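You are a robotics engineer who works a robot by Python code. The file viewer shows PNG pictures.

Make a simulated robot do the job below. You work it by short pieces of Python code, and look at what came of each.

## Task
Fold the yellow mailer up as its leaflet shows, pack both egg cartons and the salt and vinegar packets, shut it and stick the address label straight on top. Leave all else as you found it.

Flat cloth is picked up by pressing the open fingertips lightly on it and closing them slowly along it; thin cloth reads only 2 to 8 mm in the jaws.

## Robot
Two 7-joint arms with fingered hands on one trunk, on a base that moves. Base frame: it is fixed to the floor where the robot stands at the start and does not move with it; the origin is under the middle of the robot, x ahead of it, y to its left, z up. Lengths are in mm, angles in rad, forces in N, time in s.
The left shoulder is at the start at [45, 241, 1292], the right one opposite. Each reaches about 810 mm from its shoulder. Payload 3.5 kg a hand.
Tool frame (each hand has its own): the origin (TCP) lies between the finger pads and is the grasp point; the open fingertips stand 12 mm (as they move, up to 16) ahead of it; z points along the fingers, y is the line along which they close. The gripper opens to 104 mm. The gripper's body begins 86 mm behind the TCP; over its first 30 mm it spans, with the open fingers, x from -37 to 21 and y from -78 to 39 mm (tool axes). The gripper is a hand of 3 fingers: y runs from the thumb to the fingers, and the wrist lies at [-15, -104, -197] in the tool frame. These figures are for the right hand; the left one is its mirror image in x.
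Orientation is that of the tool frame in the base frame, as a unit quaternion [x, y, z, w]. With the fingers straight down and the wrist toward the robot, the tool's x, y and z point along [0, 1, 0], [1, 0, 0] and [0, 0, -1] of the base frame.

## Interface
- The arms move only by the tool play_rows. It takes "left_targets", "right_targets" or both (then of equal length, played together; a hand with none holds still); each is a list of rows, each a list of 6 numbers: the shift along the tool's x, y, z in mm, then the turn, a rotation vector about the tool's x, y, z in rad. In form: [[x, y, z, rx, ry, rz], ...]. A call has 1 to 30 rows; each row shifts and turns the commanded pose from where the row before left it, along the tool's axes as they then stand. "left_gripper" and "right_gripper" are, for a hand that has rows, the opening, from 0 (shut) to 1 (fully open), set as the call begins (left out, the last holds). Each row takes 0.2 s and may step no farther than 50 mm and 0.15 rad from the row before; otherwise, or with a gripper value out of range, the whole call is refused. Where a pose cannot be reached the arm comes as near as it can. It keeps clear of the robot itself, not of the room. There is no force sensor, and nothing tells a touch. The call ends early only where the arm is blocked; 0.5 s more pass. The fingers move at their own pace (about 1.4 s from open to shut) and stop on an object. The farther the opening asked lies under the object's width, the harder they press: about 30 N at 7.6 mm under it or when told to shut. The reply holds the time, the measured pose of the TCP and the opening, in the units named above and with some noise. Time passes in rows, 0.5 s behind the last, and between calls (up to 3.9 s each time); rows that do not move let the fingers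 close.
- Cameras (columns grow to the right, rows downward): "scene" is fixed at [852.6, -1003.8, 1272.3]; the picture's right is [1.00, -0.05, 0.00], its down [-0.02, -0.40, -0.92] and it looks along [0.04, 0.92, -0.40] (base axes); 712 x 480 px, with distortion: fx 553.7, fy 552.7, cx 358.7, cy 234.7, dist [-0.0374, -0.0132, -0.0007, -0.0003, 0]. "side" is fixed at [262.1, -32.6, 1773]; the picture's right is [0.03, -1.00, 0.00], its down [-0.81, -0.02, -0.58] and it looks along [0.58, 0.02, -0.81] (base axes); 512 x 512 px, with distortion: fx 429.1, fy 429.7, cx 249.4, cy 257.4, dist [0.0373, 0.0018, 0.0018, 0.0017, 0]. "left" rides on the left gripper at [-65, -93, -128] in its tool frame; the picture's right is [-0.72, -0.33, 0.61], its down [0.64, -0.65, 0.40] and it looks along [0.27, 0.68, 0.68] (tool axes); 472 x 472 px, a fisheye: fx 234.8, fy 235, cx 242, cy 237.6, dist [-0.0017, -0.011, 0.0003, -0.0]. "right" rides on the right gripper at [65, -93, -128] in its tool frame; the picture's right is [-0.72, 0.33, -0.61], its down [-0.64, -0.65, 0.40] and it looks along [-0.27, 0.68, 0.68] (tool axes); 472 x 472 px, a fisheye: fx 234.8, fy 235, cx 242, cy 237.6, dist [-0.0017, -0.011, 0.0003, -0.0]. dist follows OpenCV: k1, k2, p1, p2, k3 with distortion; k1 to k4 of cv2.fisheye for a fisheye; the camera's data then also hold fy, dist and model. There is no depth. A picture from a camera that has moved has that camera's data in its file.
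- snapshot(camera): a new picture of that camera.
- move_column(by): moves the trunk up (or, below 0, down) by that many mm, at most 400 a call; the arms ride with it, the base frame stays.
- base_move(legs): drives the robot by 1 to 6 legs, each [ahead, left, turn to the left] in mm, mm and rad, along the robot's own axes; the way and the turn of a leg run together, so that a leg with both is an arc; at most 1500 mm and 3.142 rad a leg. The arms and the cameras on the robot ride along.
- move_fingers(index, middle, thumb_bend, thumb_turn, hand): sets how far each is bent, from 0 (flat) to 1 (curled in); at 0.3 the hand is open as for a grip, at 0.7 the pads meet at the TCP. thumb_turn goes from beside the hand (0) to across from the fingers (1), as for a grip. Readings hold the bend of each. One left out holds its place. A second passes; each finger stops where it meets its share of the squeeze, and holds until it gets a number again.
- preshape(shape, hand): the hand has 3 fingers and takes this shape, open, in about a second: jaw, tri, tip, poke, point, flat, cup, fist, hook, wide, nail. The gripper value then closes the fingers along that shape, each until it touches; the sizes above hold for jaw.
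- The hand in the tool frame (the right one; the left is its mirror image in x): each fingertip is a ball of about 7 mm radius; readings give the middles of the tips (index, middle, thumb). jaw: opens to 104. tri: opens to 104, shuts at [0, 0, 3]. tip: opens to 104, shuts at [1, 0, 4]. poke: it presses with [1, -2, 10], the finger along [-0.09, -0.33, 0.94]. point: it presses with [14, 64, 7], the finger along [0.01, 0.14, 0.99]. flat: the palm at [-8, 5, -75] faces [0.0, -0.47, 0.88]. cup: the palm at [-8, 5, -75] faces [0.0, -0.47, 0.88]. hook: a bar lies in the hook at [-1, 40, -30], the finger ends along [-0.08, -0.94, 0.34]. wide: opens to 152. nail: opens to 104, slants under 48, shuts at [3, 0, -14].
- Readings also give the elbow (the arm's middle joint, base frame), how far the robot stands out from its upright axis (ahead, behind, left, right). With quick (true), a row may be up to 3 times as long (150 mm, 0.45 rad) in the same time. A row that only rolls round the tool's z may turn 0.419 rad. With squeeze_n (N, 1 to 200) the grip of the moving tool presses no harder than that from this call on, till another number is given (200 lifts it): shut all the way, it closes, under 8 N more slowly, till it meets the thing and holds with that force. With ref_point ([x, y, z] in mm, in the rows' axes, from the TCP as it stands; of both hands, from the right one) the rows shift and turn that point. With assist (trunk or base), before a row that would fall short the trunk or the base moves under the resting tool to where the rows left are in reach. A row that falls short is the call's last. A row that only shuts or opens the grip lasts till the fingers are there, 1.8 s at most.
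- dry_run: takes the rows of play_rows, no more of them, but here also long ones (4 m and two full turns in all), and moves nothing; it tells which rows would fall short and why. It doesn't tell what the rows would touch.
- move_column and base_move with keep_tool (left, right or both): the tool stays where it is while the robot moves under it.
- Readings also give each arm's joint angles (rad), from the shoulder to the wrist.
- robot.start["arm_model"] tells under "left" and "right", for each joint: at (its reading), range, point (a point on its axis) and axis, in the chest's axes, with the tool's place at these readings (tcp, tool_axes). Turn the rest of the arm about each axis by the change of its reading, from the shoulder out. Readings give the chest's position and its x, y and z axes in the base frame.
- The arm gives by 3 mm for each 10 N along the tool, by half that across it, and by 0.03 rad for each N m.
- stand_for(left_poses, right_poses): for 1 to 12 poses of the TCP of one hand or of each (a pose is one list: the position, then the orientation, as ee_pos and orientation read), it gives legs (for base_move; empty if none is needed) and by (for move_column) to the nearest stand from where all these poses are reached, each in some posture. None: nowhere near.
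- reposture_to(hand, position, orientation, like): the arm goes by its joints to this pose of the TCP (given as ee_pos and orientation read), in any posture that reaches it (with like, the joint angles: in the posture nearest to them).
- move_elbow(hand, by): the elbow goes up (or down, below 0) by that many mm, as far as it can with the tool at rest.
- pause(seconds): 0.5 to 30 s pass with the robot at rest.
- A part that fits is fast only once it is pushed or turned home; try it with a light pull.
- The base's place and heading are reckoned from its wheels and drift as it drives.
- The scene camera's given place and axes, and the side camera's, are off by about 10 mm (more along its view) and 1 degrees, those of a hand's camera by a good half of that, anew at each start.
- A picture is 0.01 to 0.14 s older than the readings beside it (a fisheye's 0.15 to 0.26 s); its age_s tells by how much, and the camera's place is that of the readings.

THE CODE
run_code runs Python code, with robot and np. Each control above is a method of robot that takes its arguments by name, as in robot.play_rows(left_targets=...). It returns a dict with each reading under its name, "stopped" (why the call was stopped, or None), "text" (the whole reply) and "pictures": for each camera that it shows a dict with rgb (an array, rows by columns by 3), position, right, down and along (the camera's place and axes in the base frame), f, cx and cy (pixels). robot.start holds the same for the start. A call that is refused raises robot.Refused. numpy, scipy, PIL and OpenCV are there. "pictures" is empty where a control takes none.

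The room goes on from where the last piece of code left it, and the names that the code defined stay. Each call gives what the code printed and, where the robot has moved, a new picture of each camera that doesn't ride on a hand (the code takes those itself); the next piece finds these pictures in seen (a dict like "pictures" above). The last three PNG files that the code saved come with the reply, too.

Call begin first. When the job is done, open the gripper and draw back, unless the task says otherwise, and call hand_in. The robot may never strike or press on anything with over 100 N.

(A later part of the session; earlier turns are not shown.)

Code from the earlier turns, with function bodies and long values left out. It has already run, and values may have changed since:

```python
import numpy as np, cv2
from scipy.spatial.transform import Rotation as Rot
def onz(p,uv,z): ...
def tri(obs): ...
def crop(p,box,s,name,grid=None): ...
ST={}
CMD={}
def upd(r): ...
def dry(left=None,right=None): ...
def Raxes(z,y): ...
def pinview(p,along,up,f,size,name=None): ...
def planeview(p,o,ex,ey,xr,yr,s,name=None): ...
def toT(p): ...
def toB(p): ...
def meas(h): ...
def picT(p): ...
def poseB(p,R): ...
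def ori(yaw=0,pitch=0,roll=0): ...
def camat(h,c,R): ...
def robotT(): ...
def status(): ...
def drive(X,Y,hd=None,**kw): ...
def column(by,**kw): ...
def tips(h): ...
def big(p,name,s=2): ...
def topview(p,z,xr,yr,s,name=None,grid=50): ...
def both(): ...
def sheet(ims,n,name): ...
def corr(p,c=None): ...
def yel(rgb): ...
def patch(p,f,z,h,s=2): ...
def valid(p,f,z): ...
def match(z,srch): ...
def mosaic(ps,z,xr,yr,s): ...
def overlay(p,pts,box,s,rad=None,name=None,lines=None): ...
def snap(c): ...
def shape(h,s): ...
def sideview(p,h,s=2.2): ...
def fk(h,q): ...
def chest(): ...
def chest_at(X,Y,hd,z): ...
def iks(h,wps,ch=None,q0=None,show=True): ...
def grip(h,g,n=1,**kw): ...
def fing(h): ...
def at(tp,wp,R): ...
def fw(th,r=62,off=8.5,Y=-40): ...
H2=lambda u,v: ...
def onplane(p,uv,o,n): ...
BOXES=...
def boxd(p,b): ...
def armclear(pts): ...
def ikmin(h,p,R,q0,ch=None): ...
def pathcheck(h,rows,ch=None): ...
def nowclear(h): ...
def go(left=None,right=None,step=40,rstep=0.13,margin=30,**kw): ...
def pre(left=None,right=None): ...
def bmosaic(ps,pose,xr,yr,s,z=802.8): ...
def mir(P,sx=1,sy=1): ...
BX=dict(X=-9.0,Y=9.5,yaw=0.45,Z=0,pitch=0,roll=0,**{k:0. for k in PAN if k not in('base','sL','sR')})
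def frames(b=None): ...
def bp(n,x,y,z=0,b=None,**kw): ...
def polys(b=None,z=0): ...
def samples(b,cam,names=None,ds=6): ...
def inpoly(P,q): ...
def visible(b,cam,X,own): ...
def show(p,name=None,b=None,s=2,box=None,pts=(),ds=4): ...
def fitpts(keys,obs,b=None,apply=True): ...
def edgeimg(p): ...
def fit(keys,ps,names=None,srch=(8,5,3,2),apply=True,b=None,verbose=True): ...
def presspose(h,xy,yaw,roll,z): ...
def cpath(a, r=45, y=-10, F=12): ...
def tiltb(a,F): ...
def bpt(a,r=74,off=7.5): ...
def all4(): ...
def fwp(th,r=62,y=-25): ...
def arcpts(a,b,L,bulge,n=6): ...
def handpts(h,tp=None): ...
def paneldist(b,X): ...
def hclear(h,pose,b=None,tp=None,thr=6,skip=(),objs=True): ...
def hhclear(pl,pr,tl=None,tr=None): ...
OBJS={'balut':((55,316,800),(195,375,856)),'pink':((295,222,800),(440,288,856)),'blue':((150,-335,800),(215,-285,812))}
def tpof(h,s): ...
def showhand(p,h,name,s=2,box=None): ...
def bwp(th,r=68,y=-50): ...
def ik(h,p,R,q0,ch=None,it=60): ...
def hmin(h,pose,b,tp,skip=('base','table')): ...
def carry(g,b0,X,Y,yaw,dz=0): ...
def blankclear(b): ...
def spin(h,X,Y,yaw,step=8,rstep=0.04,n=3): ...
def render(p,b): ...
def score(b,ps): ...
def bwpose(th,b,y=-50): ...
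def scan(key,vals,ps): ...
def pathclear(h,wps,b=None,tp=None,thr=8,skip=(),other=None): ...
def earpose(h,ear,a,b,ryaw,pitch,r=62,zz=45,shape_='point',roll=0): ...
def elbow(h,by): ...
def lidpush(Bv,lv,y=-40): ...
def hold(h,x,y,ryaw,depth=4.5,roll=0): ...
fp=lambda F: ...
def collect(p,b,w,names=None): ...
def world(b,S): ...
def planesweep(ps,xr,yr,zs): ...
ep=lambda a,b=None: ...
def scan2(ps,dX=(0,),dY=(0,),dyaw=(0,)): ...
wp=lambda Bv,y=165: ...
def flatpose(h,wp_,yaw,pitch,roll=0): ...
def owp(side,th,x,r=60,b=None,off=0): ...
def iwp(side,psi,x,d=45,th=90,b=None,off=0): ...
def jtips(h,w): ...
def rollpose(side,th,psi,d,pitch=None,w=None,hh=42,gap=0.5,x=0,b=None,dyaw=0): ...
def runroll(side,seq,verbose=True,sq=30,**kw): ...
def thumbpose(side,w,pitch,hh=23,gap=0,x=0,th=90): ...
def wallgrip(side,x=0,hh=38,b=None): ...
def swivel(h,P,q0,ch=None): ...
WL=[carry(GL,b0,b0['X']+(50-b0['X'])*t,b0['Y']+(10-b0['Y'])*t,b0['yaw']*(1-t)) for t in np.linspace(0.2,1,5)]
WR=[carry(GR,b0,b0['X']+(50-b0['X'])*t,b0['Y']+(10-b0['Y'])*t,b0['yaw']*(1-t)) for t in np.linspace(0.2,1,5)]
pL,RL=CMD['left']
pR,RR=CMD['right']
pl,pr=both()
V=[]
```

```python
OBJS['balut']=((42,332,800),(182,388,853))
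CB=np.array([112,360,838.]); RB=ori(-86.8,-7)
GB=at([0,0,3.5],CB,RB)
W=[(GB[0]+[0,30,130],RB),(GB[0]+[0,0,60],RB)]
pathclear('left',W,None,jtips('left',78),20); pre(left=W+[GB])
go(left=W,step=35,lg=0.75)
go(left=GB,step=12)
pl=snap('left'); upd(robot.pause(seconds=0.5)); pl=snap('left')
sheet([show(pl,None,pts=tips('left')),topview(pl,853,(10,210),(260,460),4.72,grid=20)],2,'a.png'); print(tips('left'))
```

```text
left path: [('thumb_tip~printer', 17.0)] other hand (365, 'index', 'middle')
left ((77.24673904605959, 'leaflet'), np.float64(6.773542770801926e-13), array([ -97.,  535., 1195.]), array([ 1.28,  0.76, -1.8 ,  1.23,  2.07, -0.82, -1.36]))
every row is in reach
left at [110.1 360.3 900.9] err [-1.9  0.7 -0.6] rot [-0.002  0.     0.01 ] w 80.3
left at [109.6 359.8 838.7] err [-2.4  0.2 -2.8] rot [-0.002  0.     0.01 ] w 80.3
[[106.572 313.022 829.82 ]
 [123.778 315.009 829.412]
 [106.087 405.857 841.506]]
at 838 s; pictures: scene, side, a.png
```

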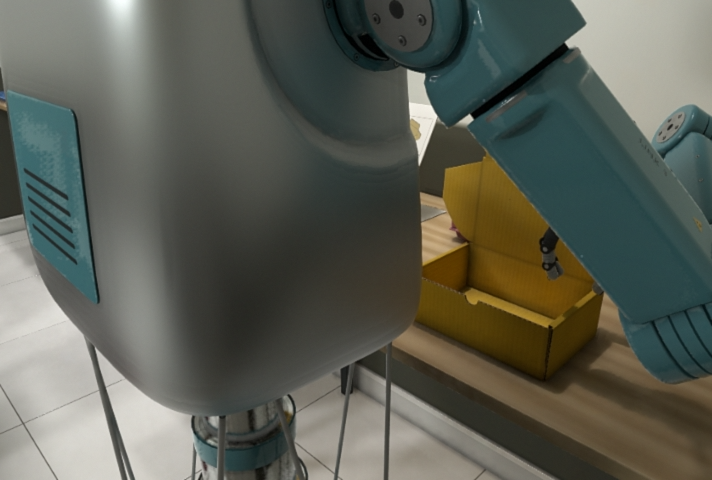

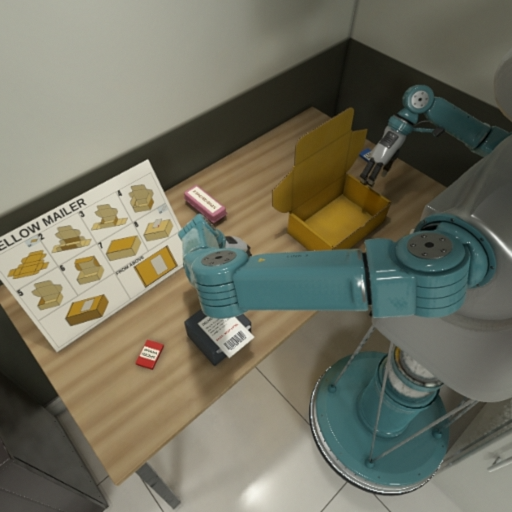

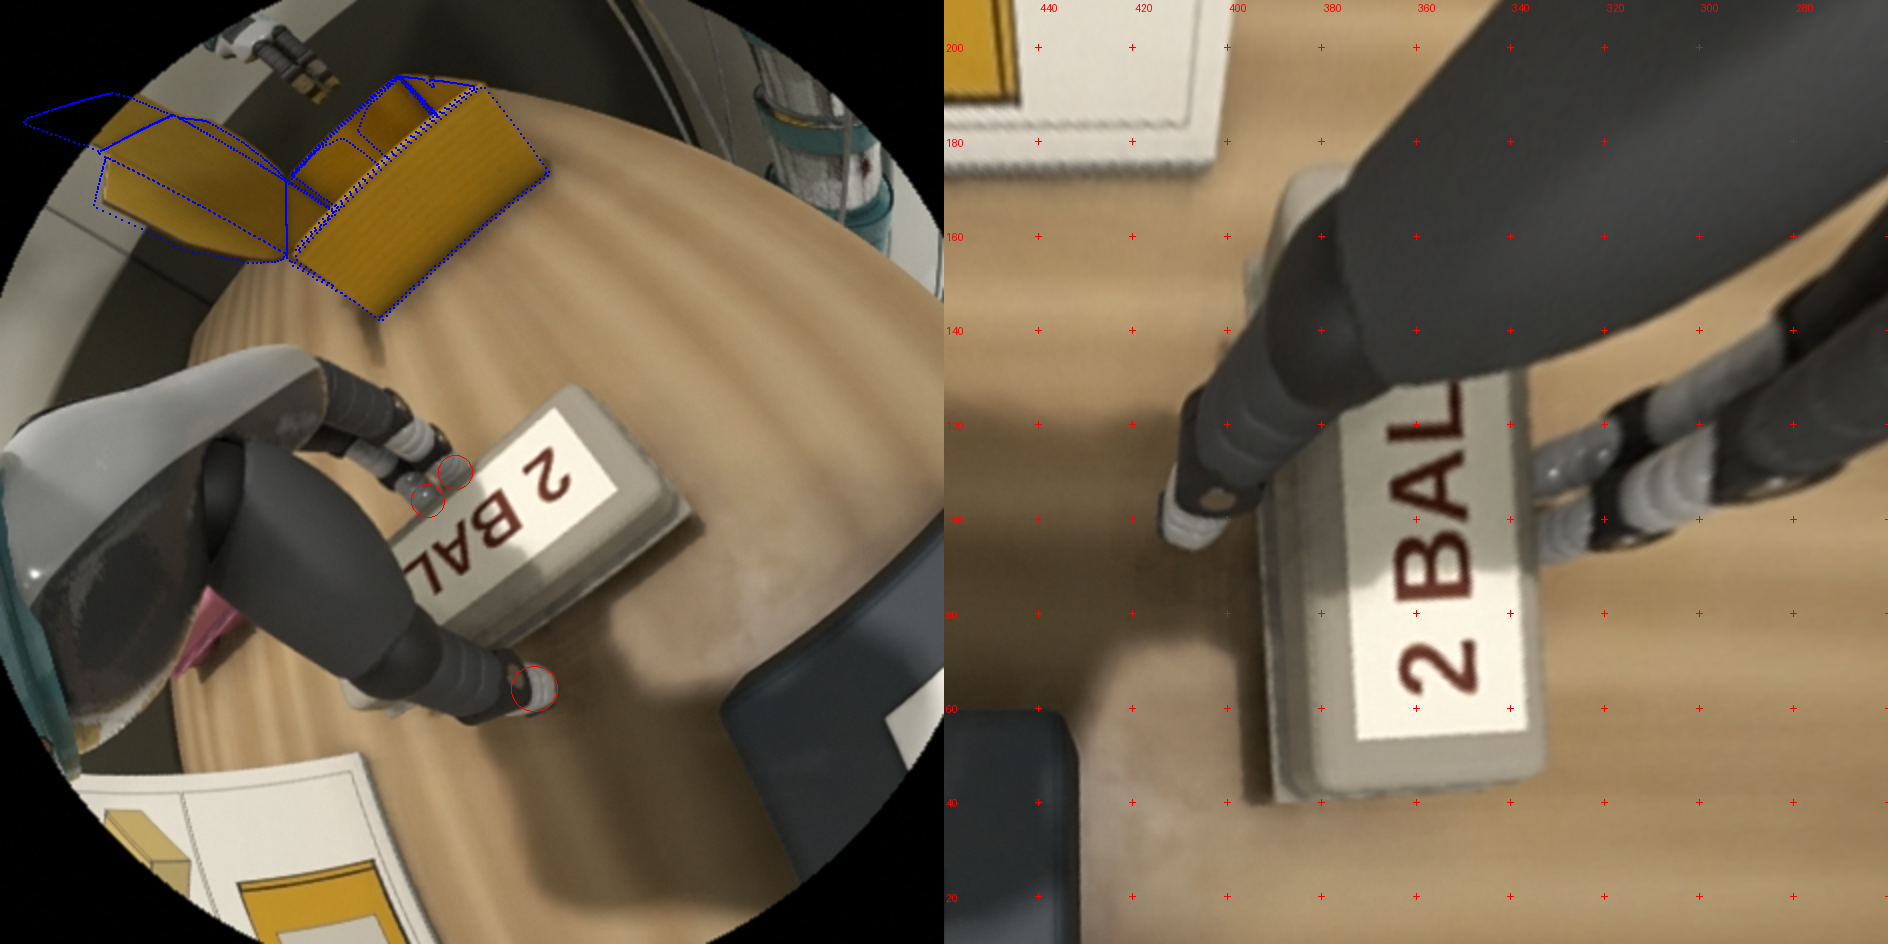

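```python
GB=(GB[0]+[1,-1.5,3.5],GB[1]); go(left=GB)
r=upd(robot.play_rows(left_targets=[[0]*6],left_gripper=0,squeeze_n=7.5)); upd(robot.pause(seconds=0.8))
print(ST['left_width'],ST['left_fingertips']); G0=meas('left'); p0=snap('left')
go(left=(GB[0]+[0,0,22],GB[1]),step=7); upd(robot.pause(seconds=0.5)); p1=snap('left'); print(ST['left_width'])
def held(p,Gm,z,xr,yr,s=4.5,grid=20):
    """top view of a held thing as if the hand were still at pose Gm"""
    q=dict(p); tp,tR=p['tool']; M=Gm[1]*tR.inv()
    q['position']=Gm[0]+M.apply(p['position']-tp)
    for k in('right','down','along'): q[k]=M.apply(p[k])
    return topview(q,z,xr,yr,s,None,grid)
sheet([held(q,G0,853,(20,200),(300,440)) for q in (p0,p1)],2,'a.png'); print(G0[0])
```

```text
left at [111.6 358.9 844.2] err [-1.4  0.8 -0.8] rot [-0.002  0.     0.007] w 80.3
46.9 [[-5.9, 28.1, 4.6], [11.1, 28.7, 2.3], [-0.3, -35.1, 3.0]]
left at [110.7 358.1 866.3] err [-2.3 -0.  -0.7] rot [-0.003 -0.001  0.007] w 46.9
46.9
[111.928 358.739 844.1  ]
at 843 s; pictures: scene, side, a.png
```

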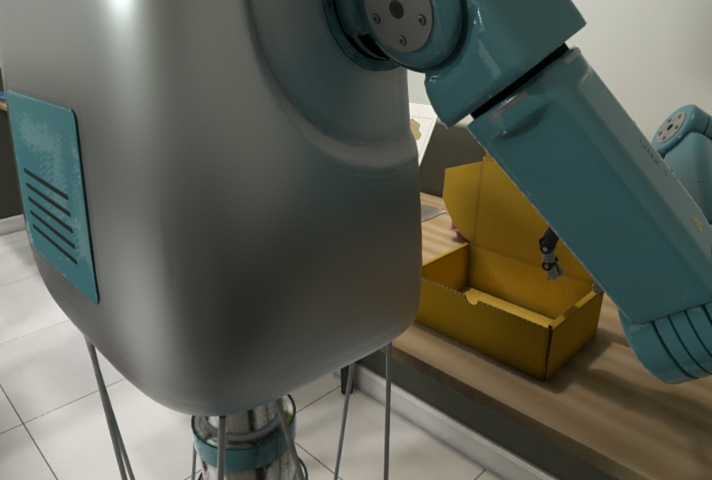

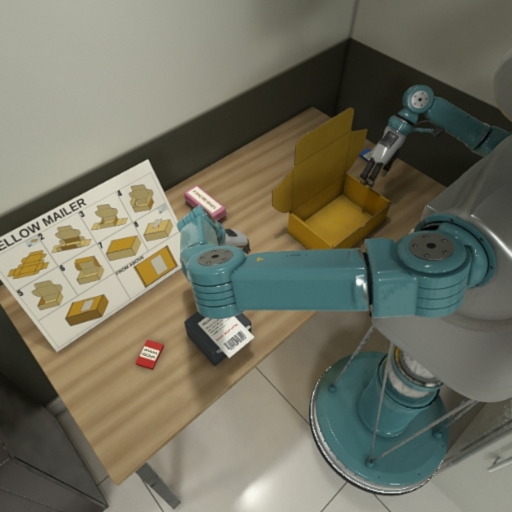

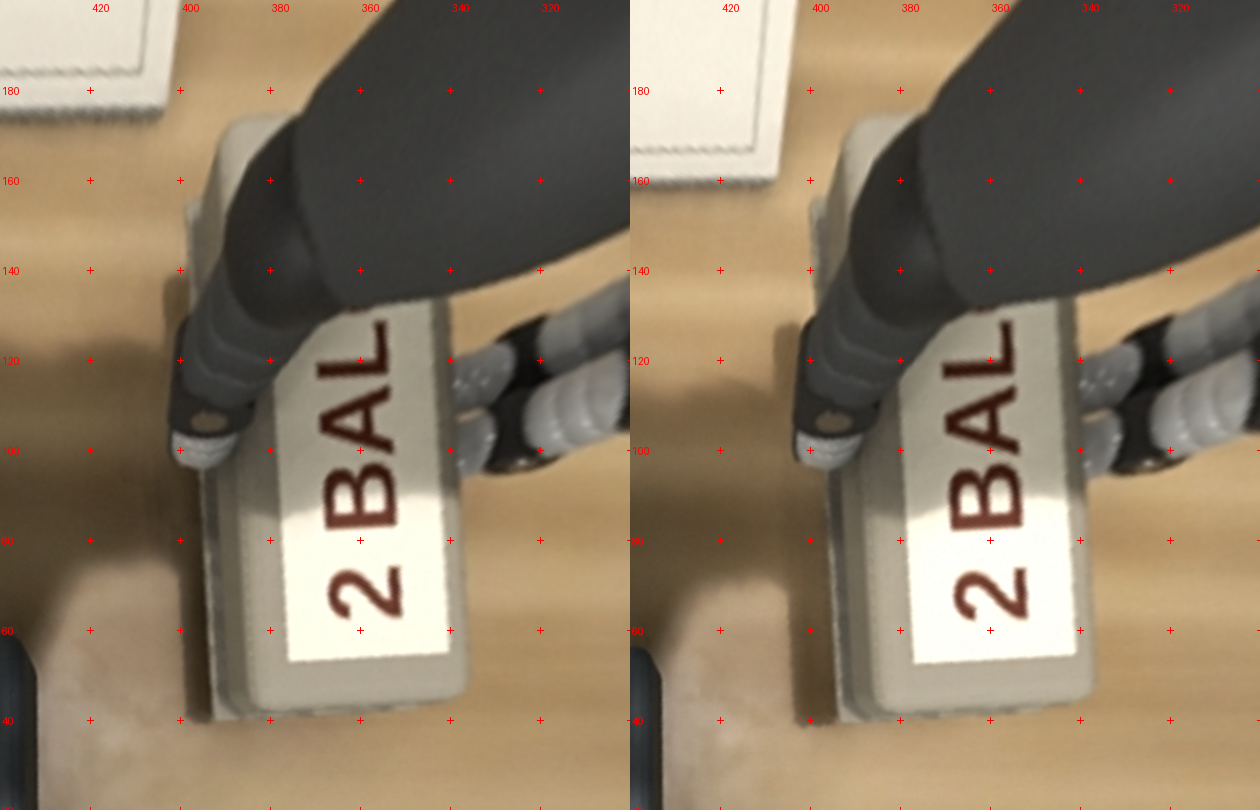

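```python
CARTON0=dict(X=110.5,Y=362.3,yaw=2.8)
def cpose(G,c0,X,Y,yaw,dz):
    Rz=Rot.from_euler('z',yaw-c0['yaw'],degrees=True)
    return (np.array([X,Y,0])+Rz.apply(G[0]-[c0['X'],c0['Y'],0])+[0,0,dz],Rz*G[1])
GH=(G0[0].copy(),GB[1])
W=[cpose(GH,CARTON0,110,355,2.8,60),cpose(GH,CARTON0,90,320,2,112),cpose(GH,CARTON0,35,260,0,112),cpose(GH,CARTON0,35,90,0,112),cpose(GH,CARTON0,48,68,0,100)]
del OBJS['balut']
pathclear('left',W,None,None,20,(),CMD['right']); pre(left=W)
go(left=W,step=16,rstep=0.04)
pl,pr=both()
fit(['X','Y','yaw','F','B'],[pl,pr],srch=(4,3,2))
sheet([show(pl,None),show(pr,None)],2,'a.png')
held(pl,G0,853,(20,200),(300,440)).save('b.png'); print(ST['left_width'])
```

```text
left path: [('thumb_d~printer', 14.0), ('thumb_tip~printer', 17.0), ('thumb~printer', 19.0)] other hand (62, 'middle', 'middle')
left ((82.61958269016037, 'leaflet'), np.float64(4.669107805413466e-13), array([ -18.,  391., 1256.]), array([ 1.58,  0.23, -1.93,  1.57,  1.66, -0.69, -0.3 ]))
every row is in reach
left at [ 49.2  63.3 943.1] err [-0.1 -1.1 -1. ] rot [0.    0.004 0.011] w 46.9
{'X': 49.9, 'Y': 8.2, 'yaw': -0.4, 'F': 90.3, 'B': 85.5} n 1232 med 0.51
46.9
at 850 s; pictures: scene, side, a.png, b.png
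```

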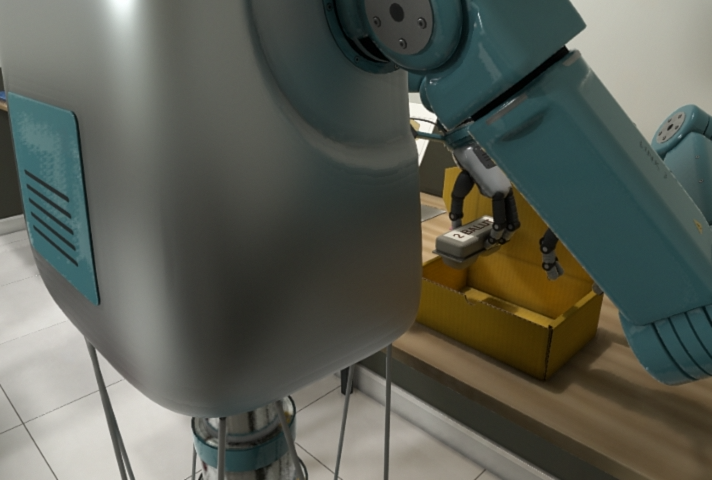

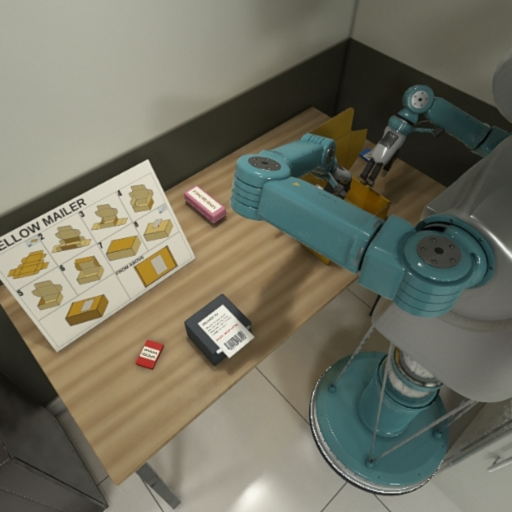

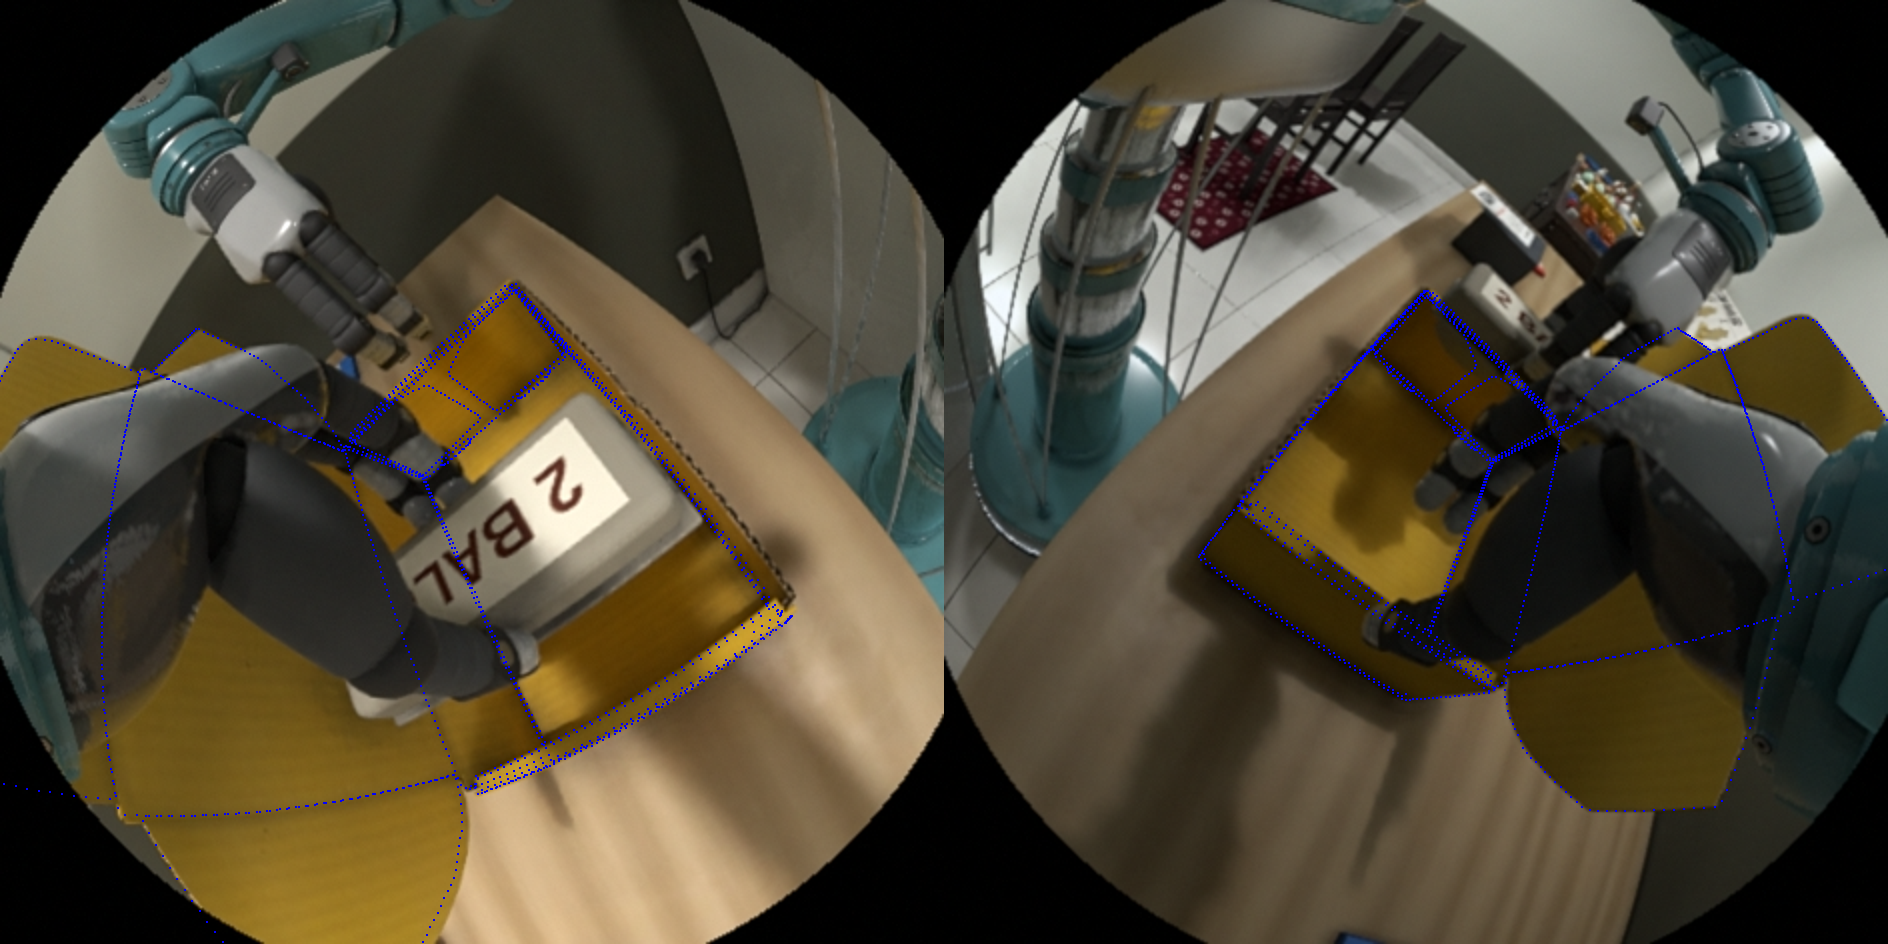

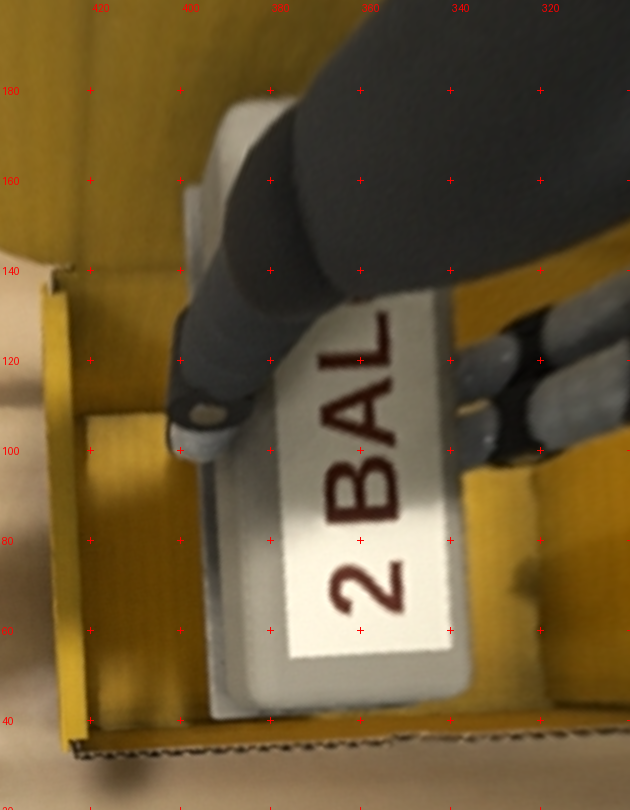

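```python
BX.update(X=49.3,Y=8.2,yaw=-0.2,F=89,B=86.5,lid=-1.5,tuck=-2)
W=[cpose(GH,CARTON0,51.5,68.5,-0.5,60),cpose(GH,CARTON0,52,68.5,-0.5,9)]
print(hclear('left',W[-1],thr=12))
go(left=W,step=9)
pl,pr=both()
fit(['X','Y','yaw'],[pl,pr],srch=(4,3,2))
sheet([show(pl,None),show(pr,None)],2,'a.png')
topview(pl,835,(-45,145),(0,150),4.5,'b.png',grid=20)
```

```text
thumb~iL:7 thumb~sL:9 thumb_d~iL:11
left at [ 53.7  65.6 852.9] err [ 0.5  0.8 -0.2] rot [-0.002  0.004  0.011] w 46.9
{'X': 49.4, 'Y': 8.5, 'yaw': 0.0} n 1195 med 0.52
at 853 s; pictures: scene, side, a.png, b.png
```

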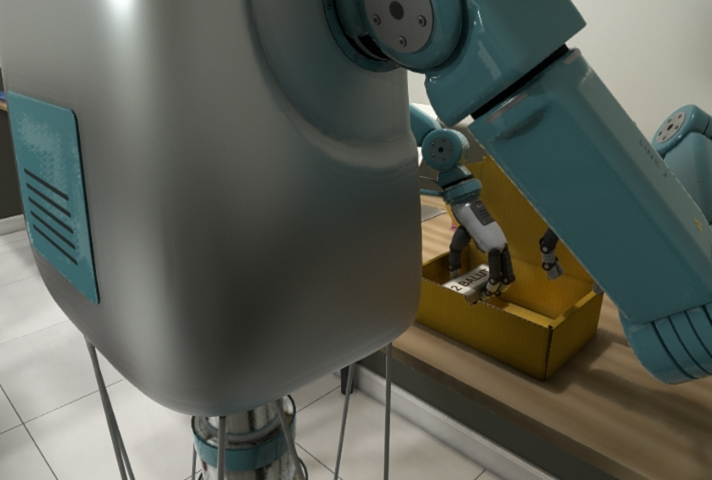

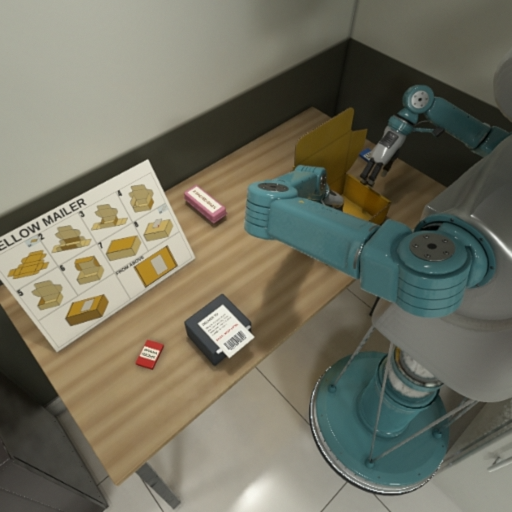

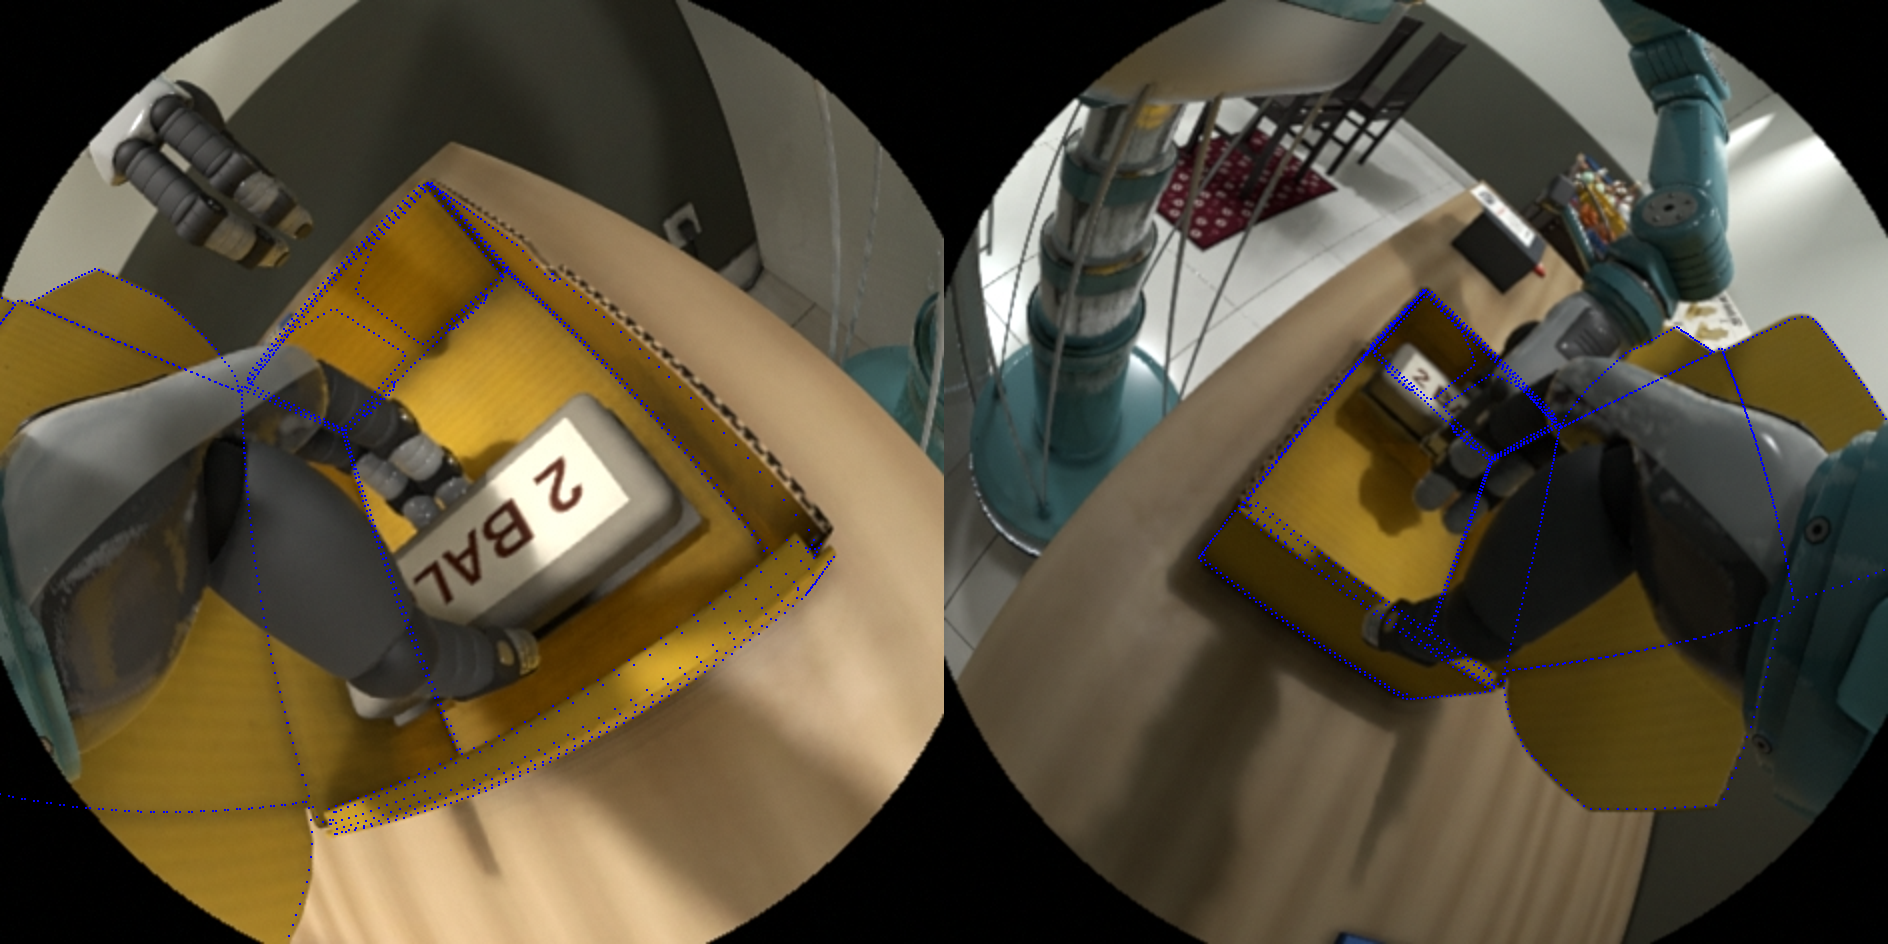

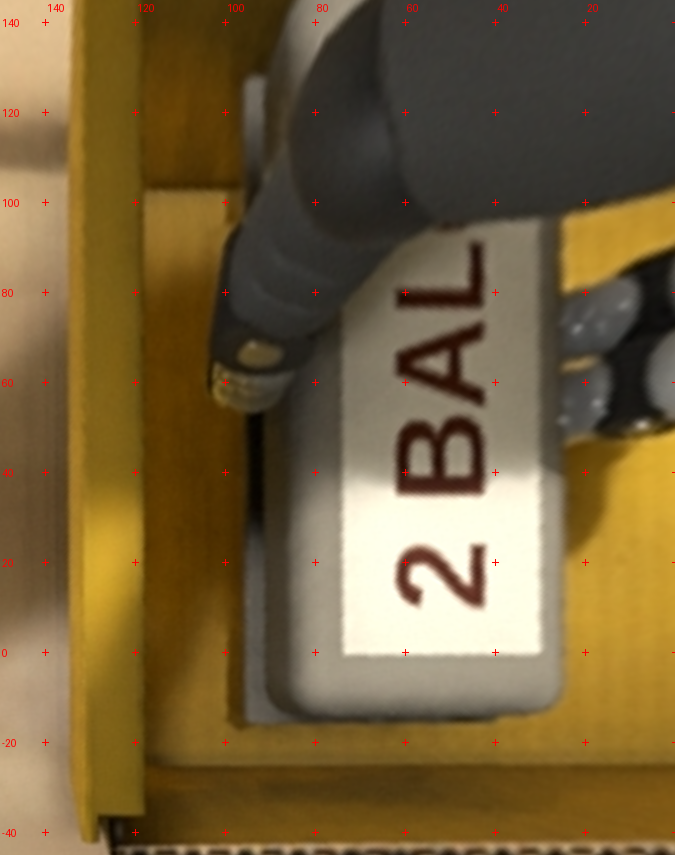

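```python
P=cpose(GH,CARTON0,51,68.5,-0.5,2.0)
go(left=P,step=2.5)
grip('left',58/104,4,squeeze_n=30); print(ST['left_width'])
go(left=[(P[0]+[0,1,30],P[1]),(P[0]+[-3,0,95],P[1])],step=12)
OBJS['balut']=((-19,41,802),(125,97,856))
pl,pr=both()
fit(['X','Y','yaw'],[pl,pr],srch=(4,3,2))
sheet([show(pl,None),topview(pl,856,(-45,155),(-60,140),4.72,grid=20)],2,'a.png')
topview(V[0],853,(260,450),(200,320),4.5,'b.png',grid=20)
```

```text
left at [ 52.2  64.2 845.1] err [ 0.  -0.6 -1. ] rot [-0.001  0.001  0.011] w 47.1
58.6
left at [ 49.2  65.3 941.1] err [0.  0.4 0. ] rot [-0.001  0.001  0.011] w 58.5
{'X': 48.9, 'Y': 7.6, 'yaw': 0.0} n 1232 med 0.54
at 859 s; pictures: scene, side, a.png, b.png
```

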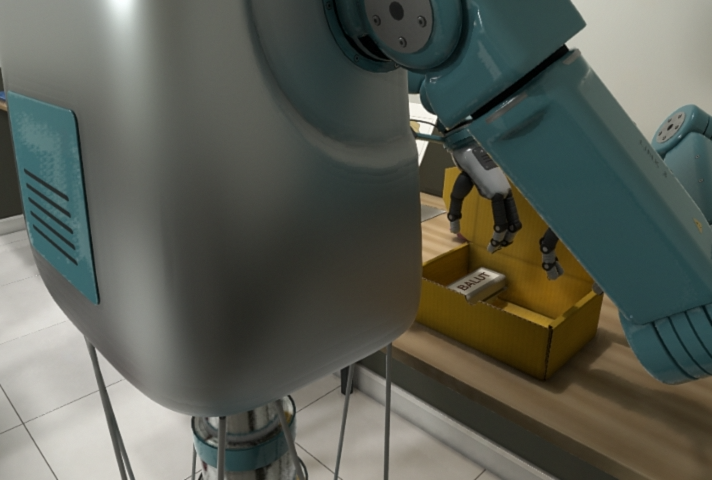

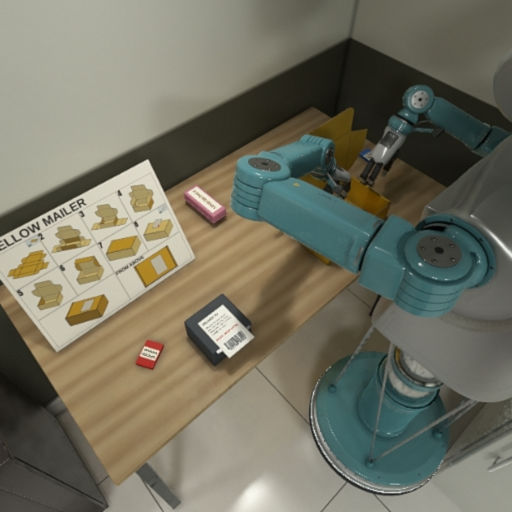

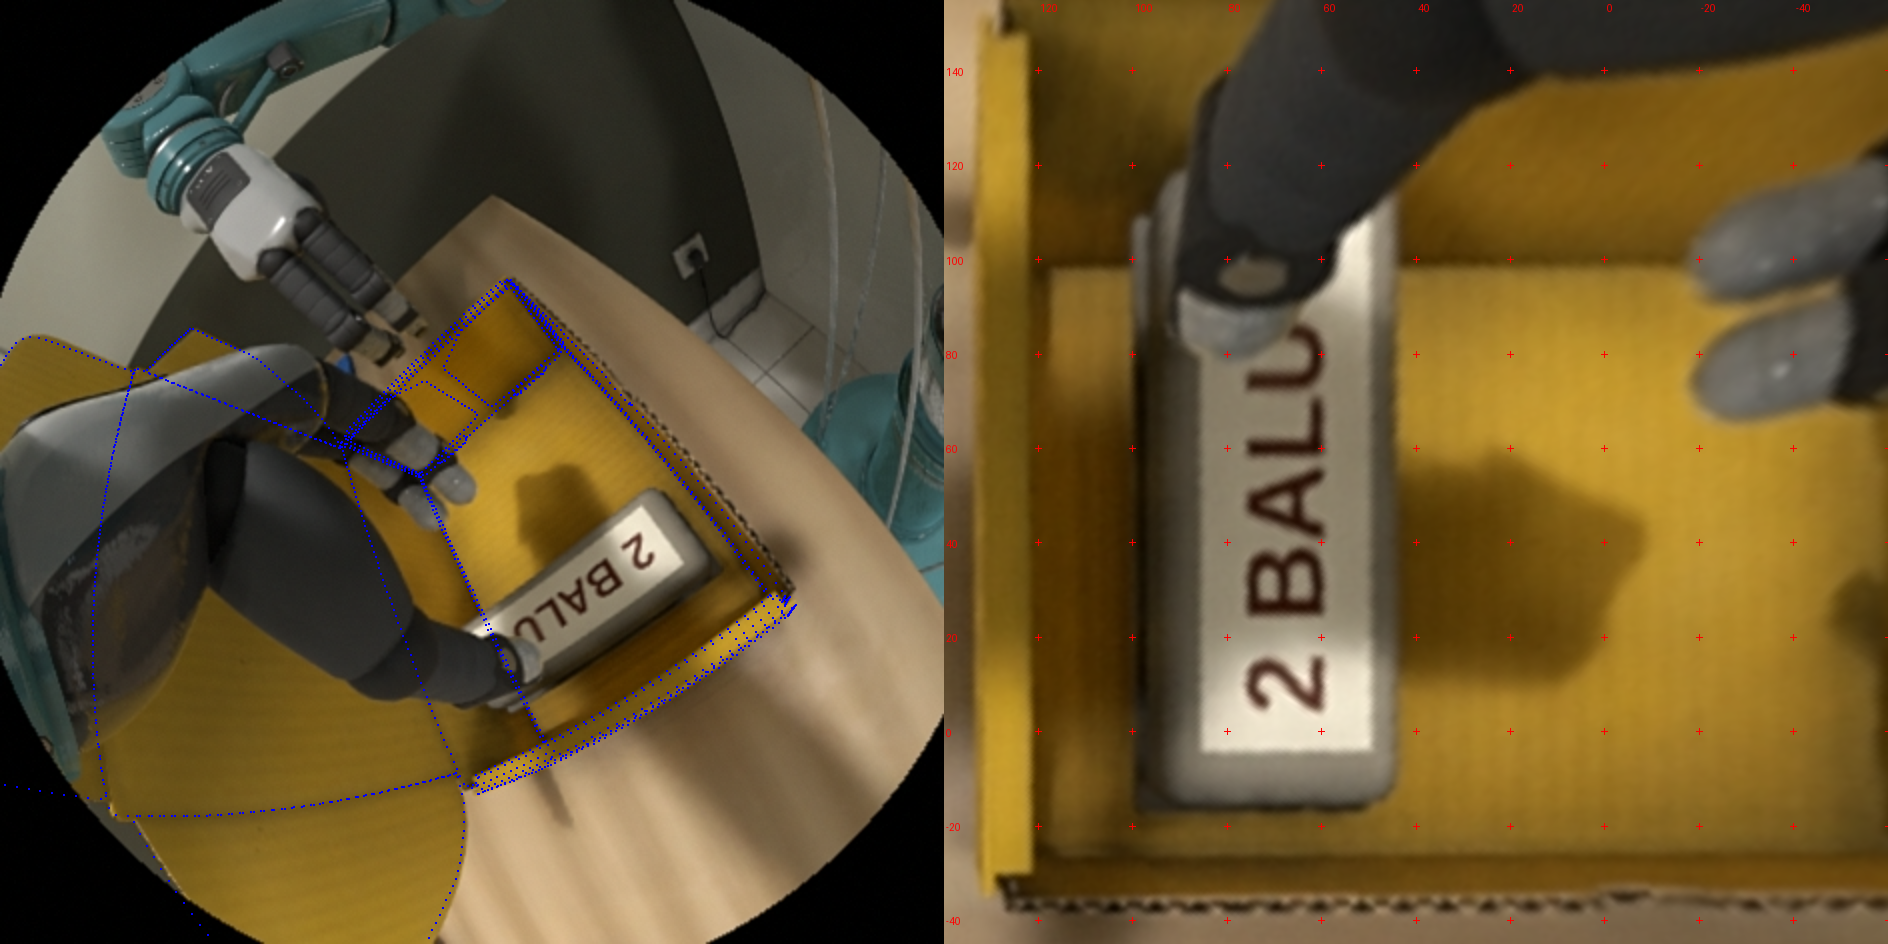

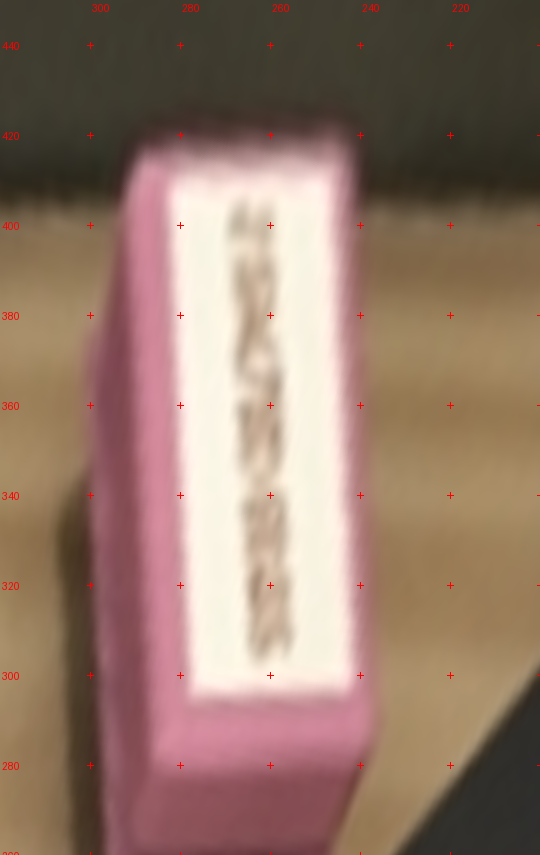

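```python
def rori(yaw,pitch,roll): 
    return Rot.from_euler('z',yaw+90,degrees=True)*Rot.from_euler('y',-roll,degrees=True)*ori(-90,pitch)
OBJS['pink']=((283,234,800),(426,290,853))
for roll in (25,32):
  RP=rori(-87.7,4,roll); GP=at([0,0,3.5],[354,262,839],RP)
  print('roll',roll,RP.apply([0,0,1]).round(2),hclear('left',GP,None,jtips('left',78),thr=40,skip=('pink','table')))
  for X,Y,z in ((-363,104,1286),(-300,104,1286),(-300,104,1200),(-280,104,1240),(-300,60,1220)):
    q,e,pts=iks('left',[(GP[0]-[150,0,-100],RP),GP],chest_at(X,Y,0,z),show=False)[-1]
    print(X,Y,z,round(e,1),q.round(2),pts[3].round(),pts[5].round(),armclear(pts))
print({k:v for k,v in ST.items() if 'stand' in k or 'out' in k})
print(robot.stand_for(left_poses=[poseB(*GP)])['text'])
```

```text
roll 25 [ 0.42 -0.05 -0.9 ] ring~leaflet:15 wrist~leaflet:24 palm~leaflet:34
-363 104 1286 303.4 [ 1.2   0.06 -0.82  0.42  1.78 -0.91 -2.25] [ -37.  341. 1174.] [ 232.  293. 1113.] (52.04533324709955, 'leaflet')
-300 104 1286 221.7 [ 1.14  0.09 -0.82  0.42  1.75 -0.94 -2.2 ] [  19.  351. 1157.] [ 285.  312. 1079.] (15.679212399710806, 'leaflet')
-300 104 1200 0.0 [ 1.15  0.33 -1.02  0.66  1.73 -0.95 -1.74] [  10.  420. 1075.] [ 281.  377. 1020.] (-45.0, 'leaflet')
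-280 104 1240 0.0 [ 1.06  0.36 -1.02  0.73  1.73 -0.88 -1.76] [  16.  428. 1092.] [ 281.  377. 1020.] (-45.0, 'leaflet')
-300 60 1220 0.0 [ 1.15  0.31 -0.9   0.45  1.74 -1.03 -1.96] [  12.  370. 1096.] [ 281.  377. 1020.] (-45.0, 'leaflet')
roll 32 [ 0.53 -0.05 -0.85] ring~leaflet:23 wrist~leaflet:36 palm~leaflet:38
-363 104 1286 277.2 [ 1.16  0.07 -0.73  0.42  1.76 -0.84 -2.36] [ -41.  346. 1165.] [ 228.  305. 1099.] (34.030849652403845, 'leaflet')
-300 104 1286 75.5 [ 1.04  0.16 -0.78  0.42  1.73 -0.84 -2.22] [   4.  374. 1132.] [ 264.  356. 1031.] (-35.974814052500676, 'leaflet')
-300 104 1200 0.0 [ 1.09  0.43 -1.07  0.87  1.72 -0.8  -1.72] [  -6.  448. 1062.] [ 260.  377. 1011.] (-45.0, 'leaflet')
-280 104 1240 0.0 [ 1.    0.45 -1.06  0.91  1.73 -0.73 -1.76] [  -0.  452. 1082.] [ 260.  377. 1011.] (-45.0, 'leaflet')
-300 60 1220 0.0 [ 1.04  0.43 -0.93  0.74  1.74 -0.88 -1.91] [ -11.  405. 1074.] [ 260.  377. 1011.] (-45.0, 'leaflet')
{'stands out': [473.0, 240.0, 351.0, 485.0], "right joints allow a turn about the tool's z of": [2.443, -2.618], "left joints allow a turn about the tool's z of": [1.396, -0.175], 'right hand out of reach, approached as far as the arm can': 'row 2 (row 2: the arm is stretched; short by 35.0 mm and 0.07 rad)'}
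legs: [[75.0, 0.0, 0.0]]
by: -200.0
at 859 s; pictures: scene, side
```

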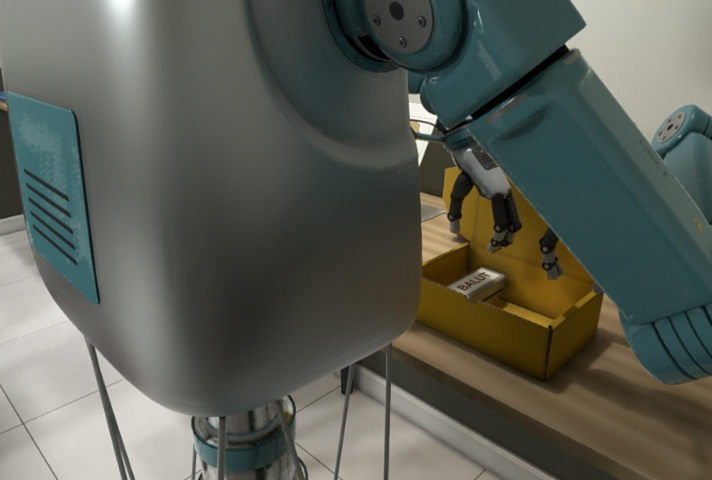

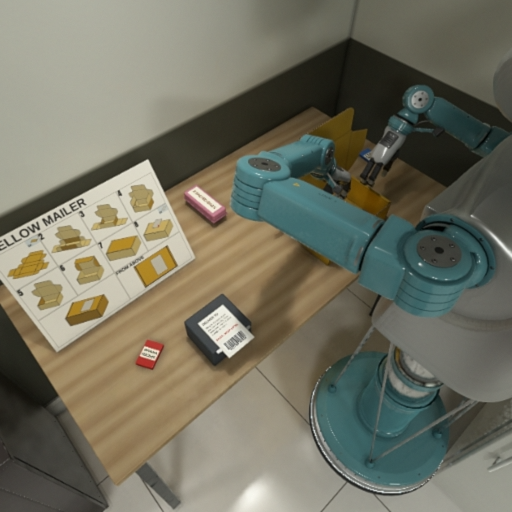

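```python
pd=snap('side')
crop(V[2],(70,145,270,225),5,'a.png'); crop(pd,(120,140,220,280),6,'b.png')
print('bottom',onz(V[2],(253,207),800),onz(V[1],(283.5,324),800),onz(V[0],(228,435),800),onz(pd,(195,259),800))
print('top',tri([(V[2],(93,163)),(pd,(149,159))]))
```

```text
bottom [[233.951 391.689 800.   ]] [[232.305 394.283 800.   ]] [[237.214 398.278 800.   ]] [[233.757 388.397 800.   ]]
top (array([ 390.427,  384.746, 1060.361]), [4.1, 4.1])
at 859 s; pictures: a.png, b.png
```

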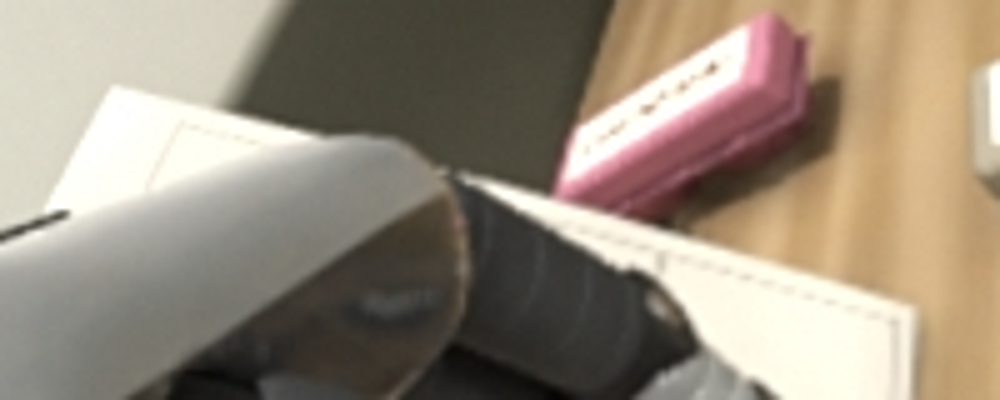

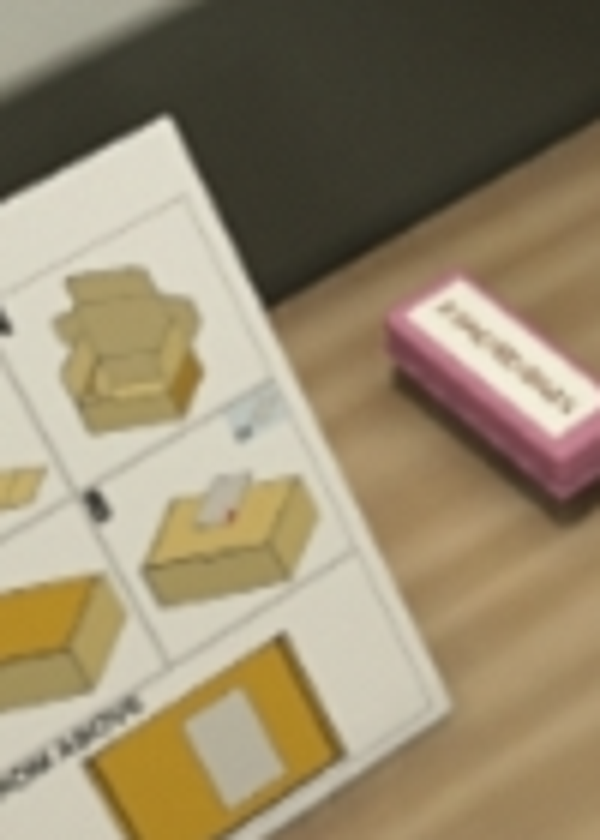

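```python
def leafd(X):
    X=np.atleast_2d(X); q=X-[230,0,800]; n=np.array([-0.856,0,0.517]); u=np.array([0.517,0,0.856])
    return np.sqrt(np.maximum(q@n,0)**2+np.maximum(380-X[:,1],0)**2+np.maximum(q@u-310,0)**2)
def armclear(pts):
    S=np.concatenate([np.linspace(pts[1],pts[3],5),np.linspace(pts[3],pts[4],2),np.linspace(pts[4],pts[5],4),pts[6:7]])
    rad=np.array([60]*7+[45]*4+[38])
    return min([(float((boxd(S,b)-rad).min()),n) for n,b in BOXES.items() if n!='leaflet']+[(float((leafd(S)-rad).min()),'leaflet')])
def handleaf(h,P,tp=None):
    H=handpts(h,tp); X=P[0]+P[1].apply(np.array([p for _,p,_ in H])); d=leafd(X)-np.array([a for _,_,a in H]); return round(float(d.min())),H[d.argmin()][0]
def armblank(pts,b=None):
    S=np.concatenate([np.linspace(pts[1],pts[3],6),np.linspace(pts[3],pts[4],2),np.linspace(pts[4],pts[5],6),pts[6:7]]); rad=np.array([60]*8+[45]*6+[38])
    return min((round(float((d-rad).min())),n) for n,d in paneldist(b or BX,S).items())
for roll,pt in ((30,0),(35,0)):
  RP=rori(-87.7,pt,roll); GP=at([0,0,3.5],[354,262,838],RP)
  print('roll',roll,handleaf('left',GP,jtips('left',78)))
  for X,Y,z in ((-300,104,1200),(-300,104,1240),(-285,104,1240),(-300,140,1220)):
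    q,e,pts=iks('left',[(GP[0]-[150,0,-100],RP),GP],chest_at(X,Y,0,z),show=False)[-1]
    print(X,Y,z,round(e,1),q.round(2),pts[3].round(),pts[5].round(),armclear(pts),armblank(pts))
  c=bp('base',4,-56); c[2]=841
  Pp=at([0,0,3.5],c,rori(-90,pt,roll)); print(' place',hclear('left',Pp,None,jtips('left',57),thr=14,skip=('table','eBR','eFR','oR')))
  q,e,pts=iks('left',[Pp],chest_at(-300,104,0,1220),show=True)[-1]
```

```text
roll 30 (34, 'ring')
-300 104 1200 0.0 [ 1.15  0.43 -1.17  0.88  1.68 -0.78 -1.59] [   1.  446. 1074.] [ 263.  363. 1019.] (29.40599778402492, 'leaflet') (157, 'wL')
-300 104 1240 0.0 [ 1.08  0.34 -1.1   0.72  1.7  -0.77 -1.75] [  -0.  421. 1096.] [ 263.  363. 1019.] (29.405997784024862, 'leaflet') (154, 'wL')
-285 104 1240 0.0 [ 1.07  0.42 -1.17  0.88  1.69 -0.71 -1.64] [   5.  445. 1094.] [ 263.  363. 1019.] (29.405997784024933, 'leaflet') (157, 'wL')
-300 140 1220 0.0 [ 1.14  0.33 -1.2   0.81  1.66 -0.72 -1.58] [   6.  454. 1086.] [ 263.  363. 1019.] (29.405997784024862, 'leaflet') (159, 'wL')
 place middle~iR:2 middle~sR:4 index~iR:4 index~sR:7 middle_d~iR:8 index_d~iR:10
left [ 51. -48. 844.] err 0.0 q [ 1.01  0.06 -1.66  1.76  0.32 -1.02  0.16] elb [ -13.  335. 1038.] wr [ -34.   56. 1022.]
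roll 35 (38, 'ring')
-300 104 1200 0.0 [ 1.13  0.49 -1.23  0.99  1.67 -0.65 -1.57] [  -8.  462. 1071.] [ 247.  362. 1011.] (34.87875328535121, 'leaflet') (151, 'wL')
-300 104 1240 0.0 [ 1.05  0.41 -1.15  0.85  1.7  -0.65 -1.74] [ -10.  440. 1089.] [ 247.  362. 1011.] (34.87875328535134, 'leaflet') (150, 'wL')
-285 104 1240 0.0 [ 1.05  0.48 -1.23  0.98  1.69 -0.59 -1.64] [  -3.  460. 1092.] [ 247.  362. 1011.] (34.87875328535124, 'leaflet') (151, 'wL')
-300 140 1220 0.0 [ 1.12  0.39 -1.28  0.93  1.66 -0.59 -1.55] [  -0.  471. 1084.] [ 247.  362. 1011.] (34.87875328535128, 'leaflet') (151, 'wL')
 place middle~iR:2 middle~sR:4 index~iR:4 index~sR:7 middle_d~iR:8 index_d~iR:10
left [ 51. -48. 844.] err 0.0 q [ 0.96  0.06 -1.66  1.78  0.18 -1.05  0.15] elb [ -23.  334. 1026.] wr [ -50.   56. 1014.]
at 859 s; pictures: none, as the robot has not moved
```

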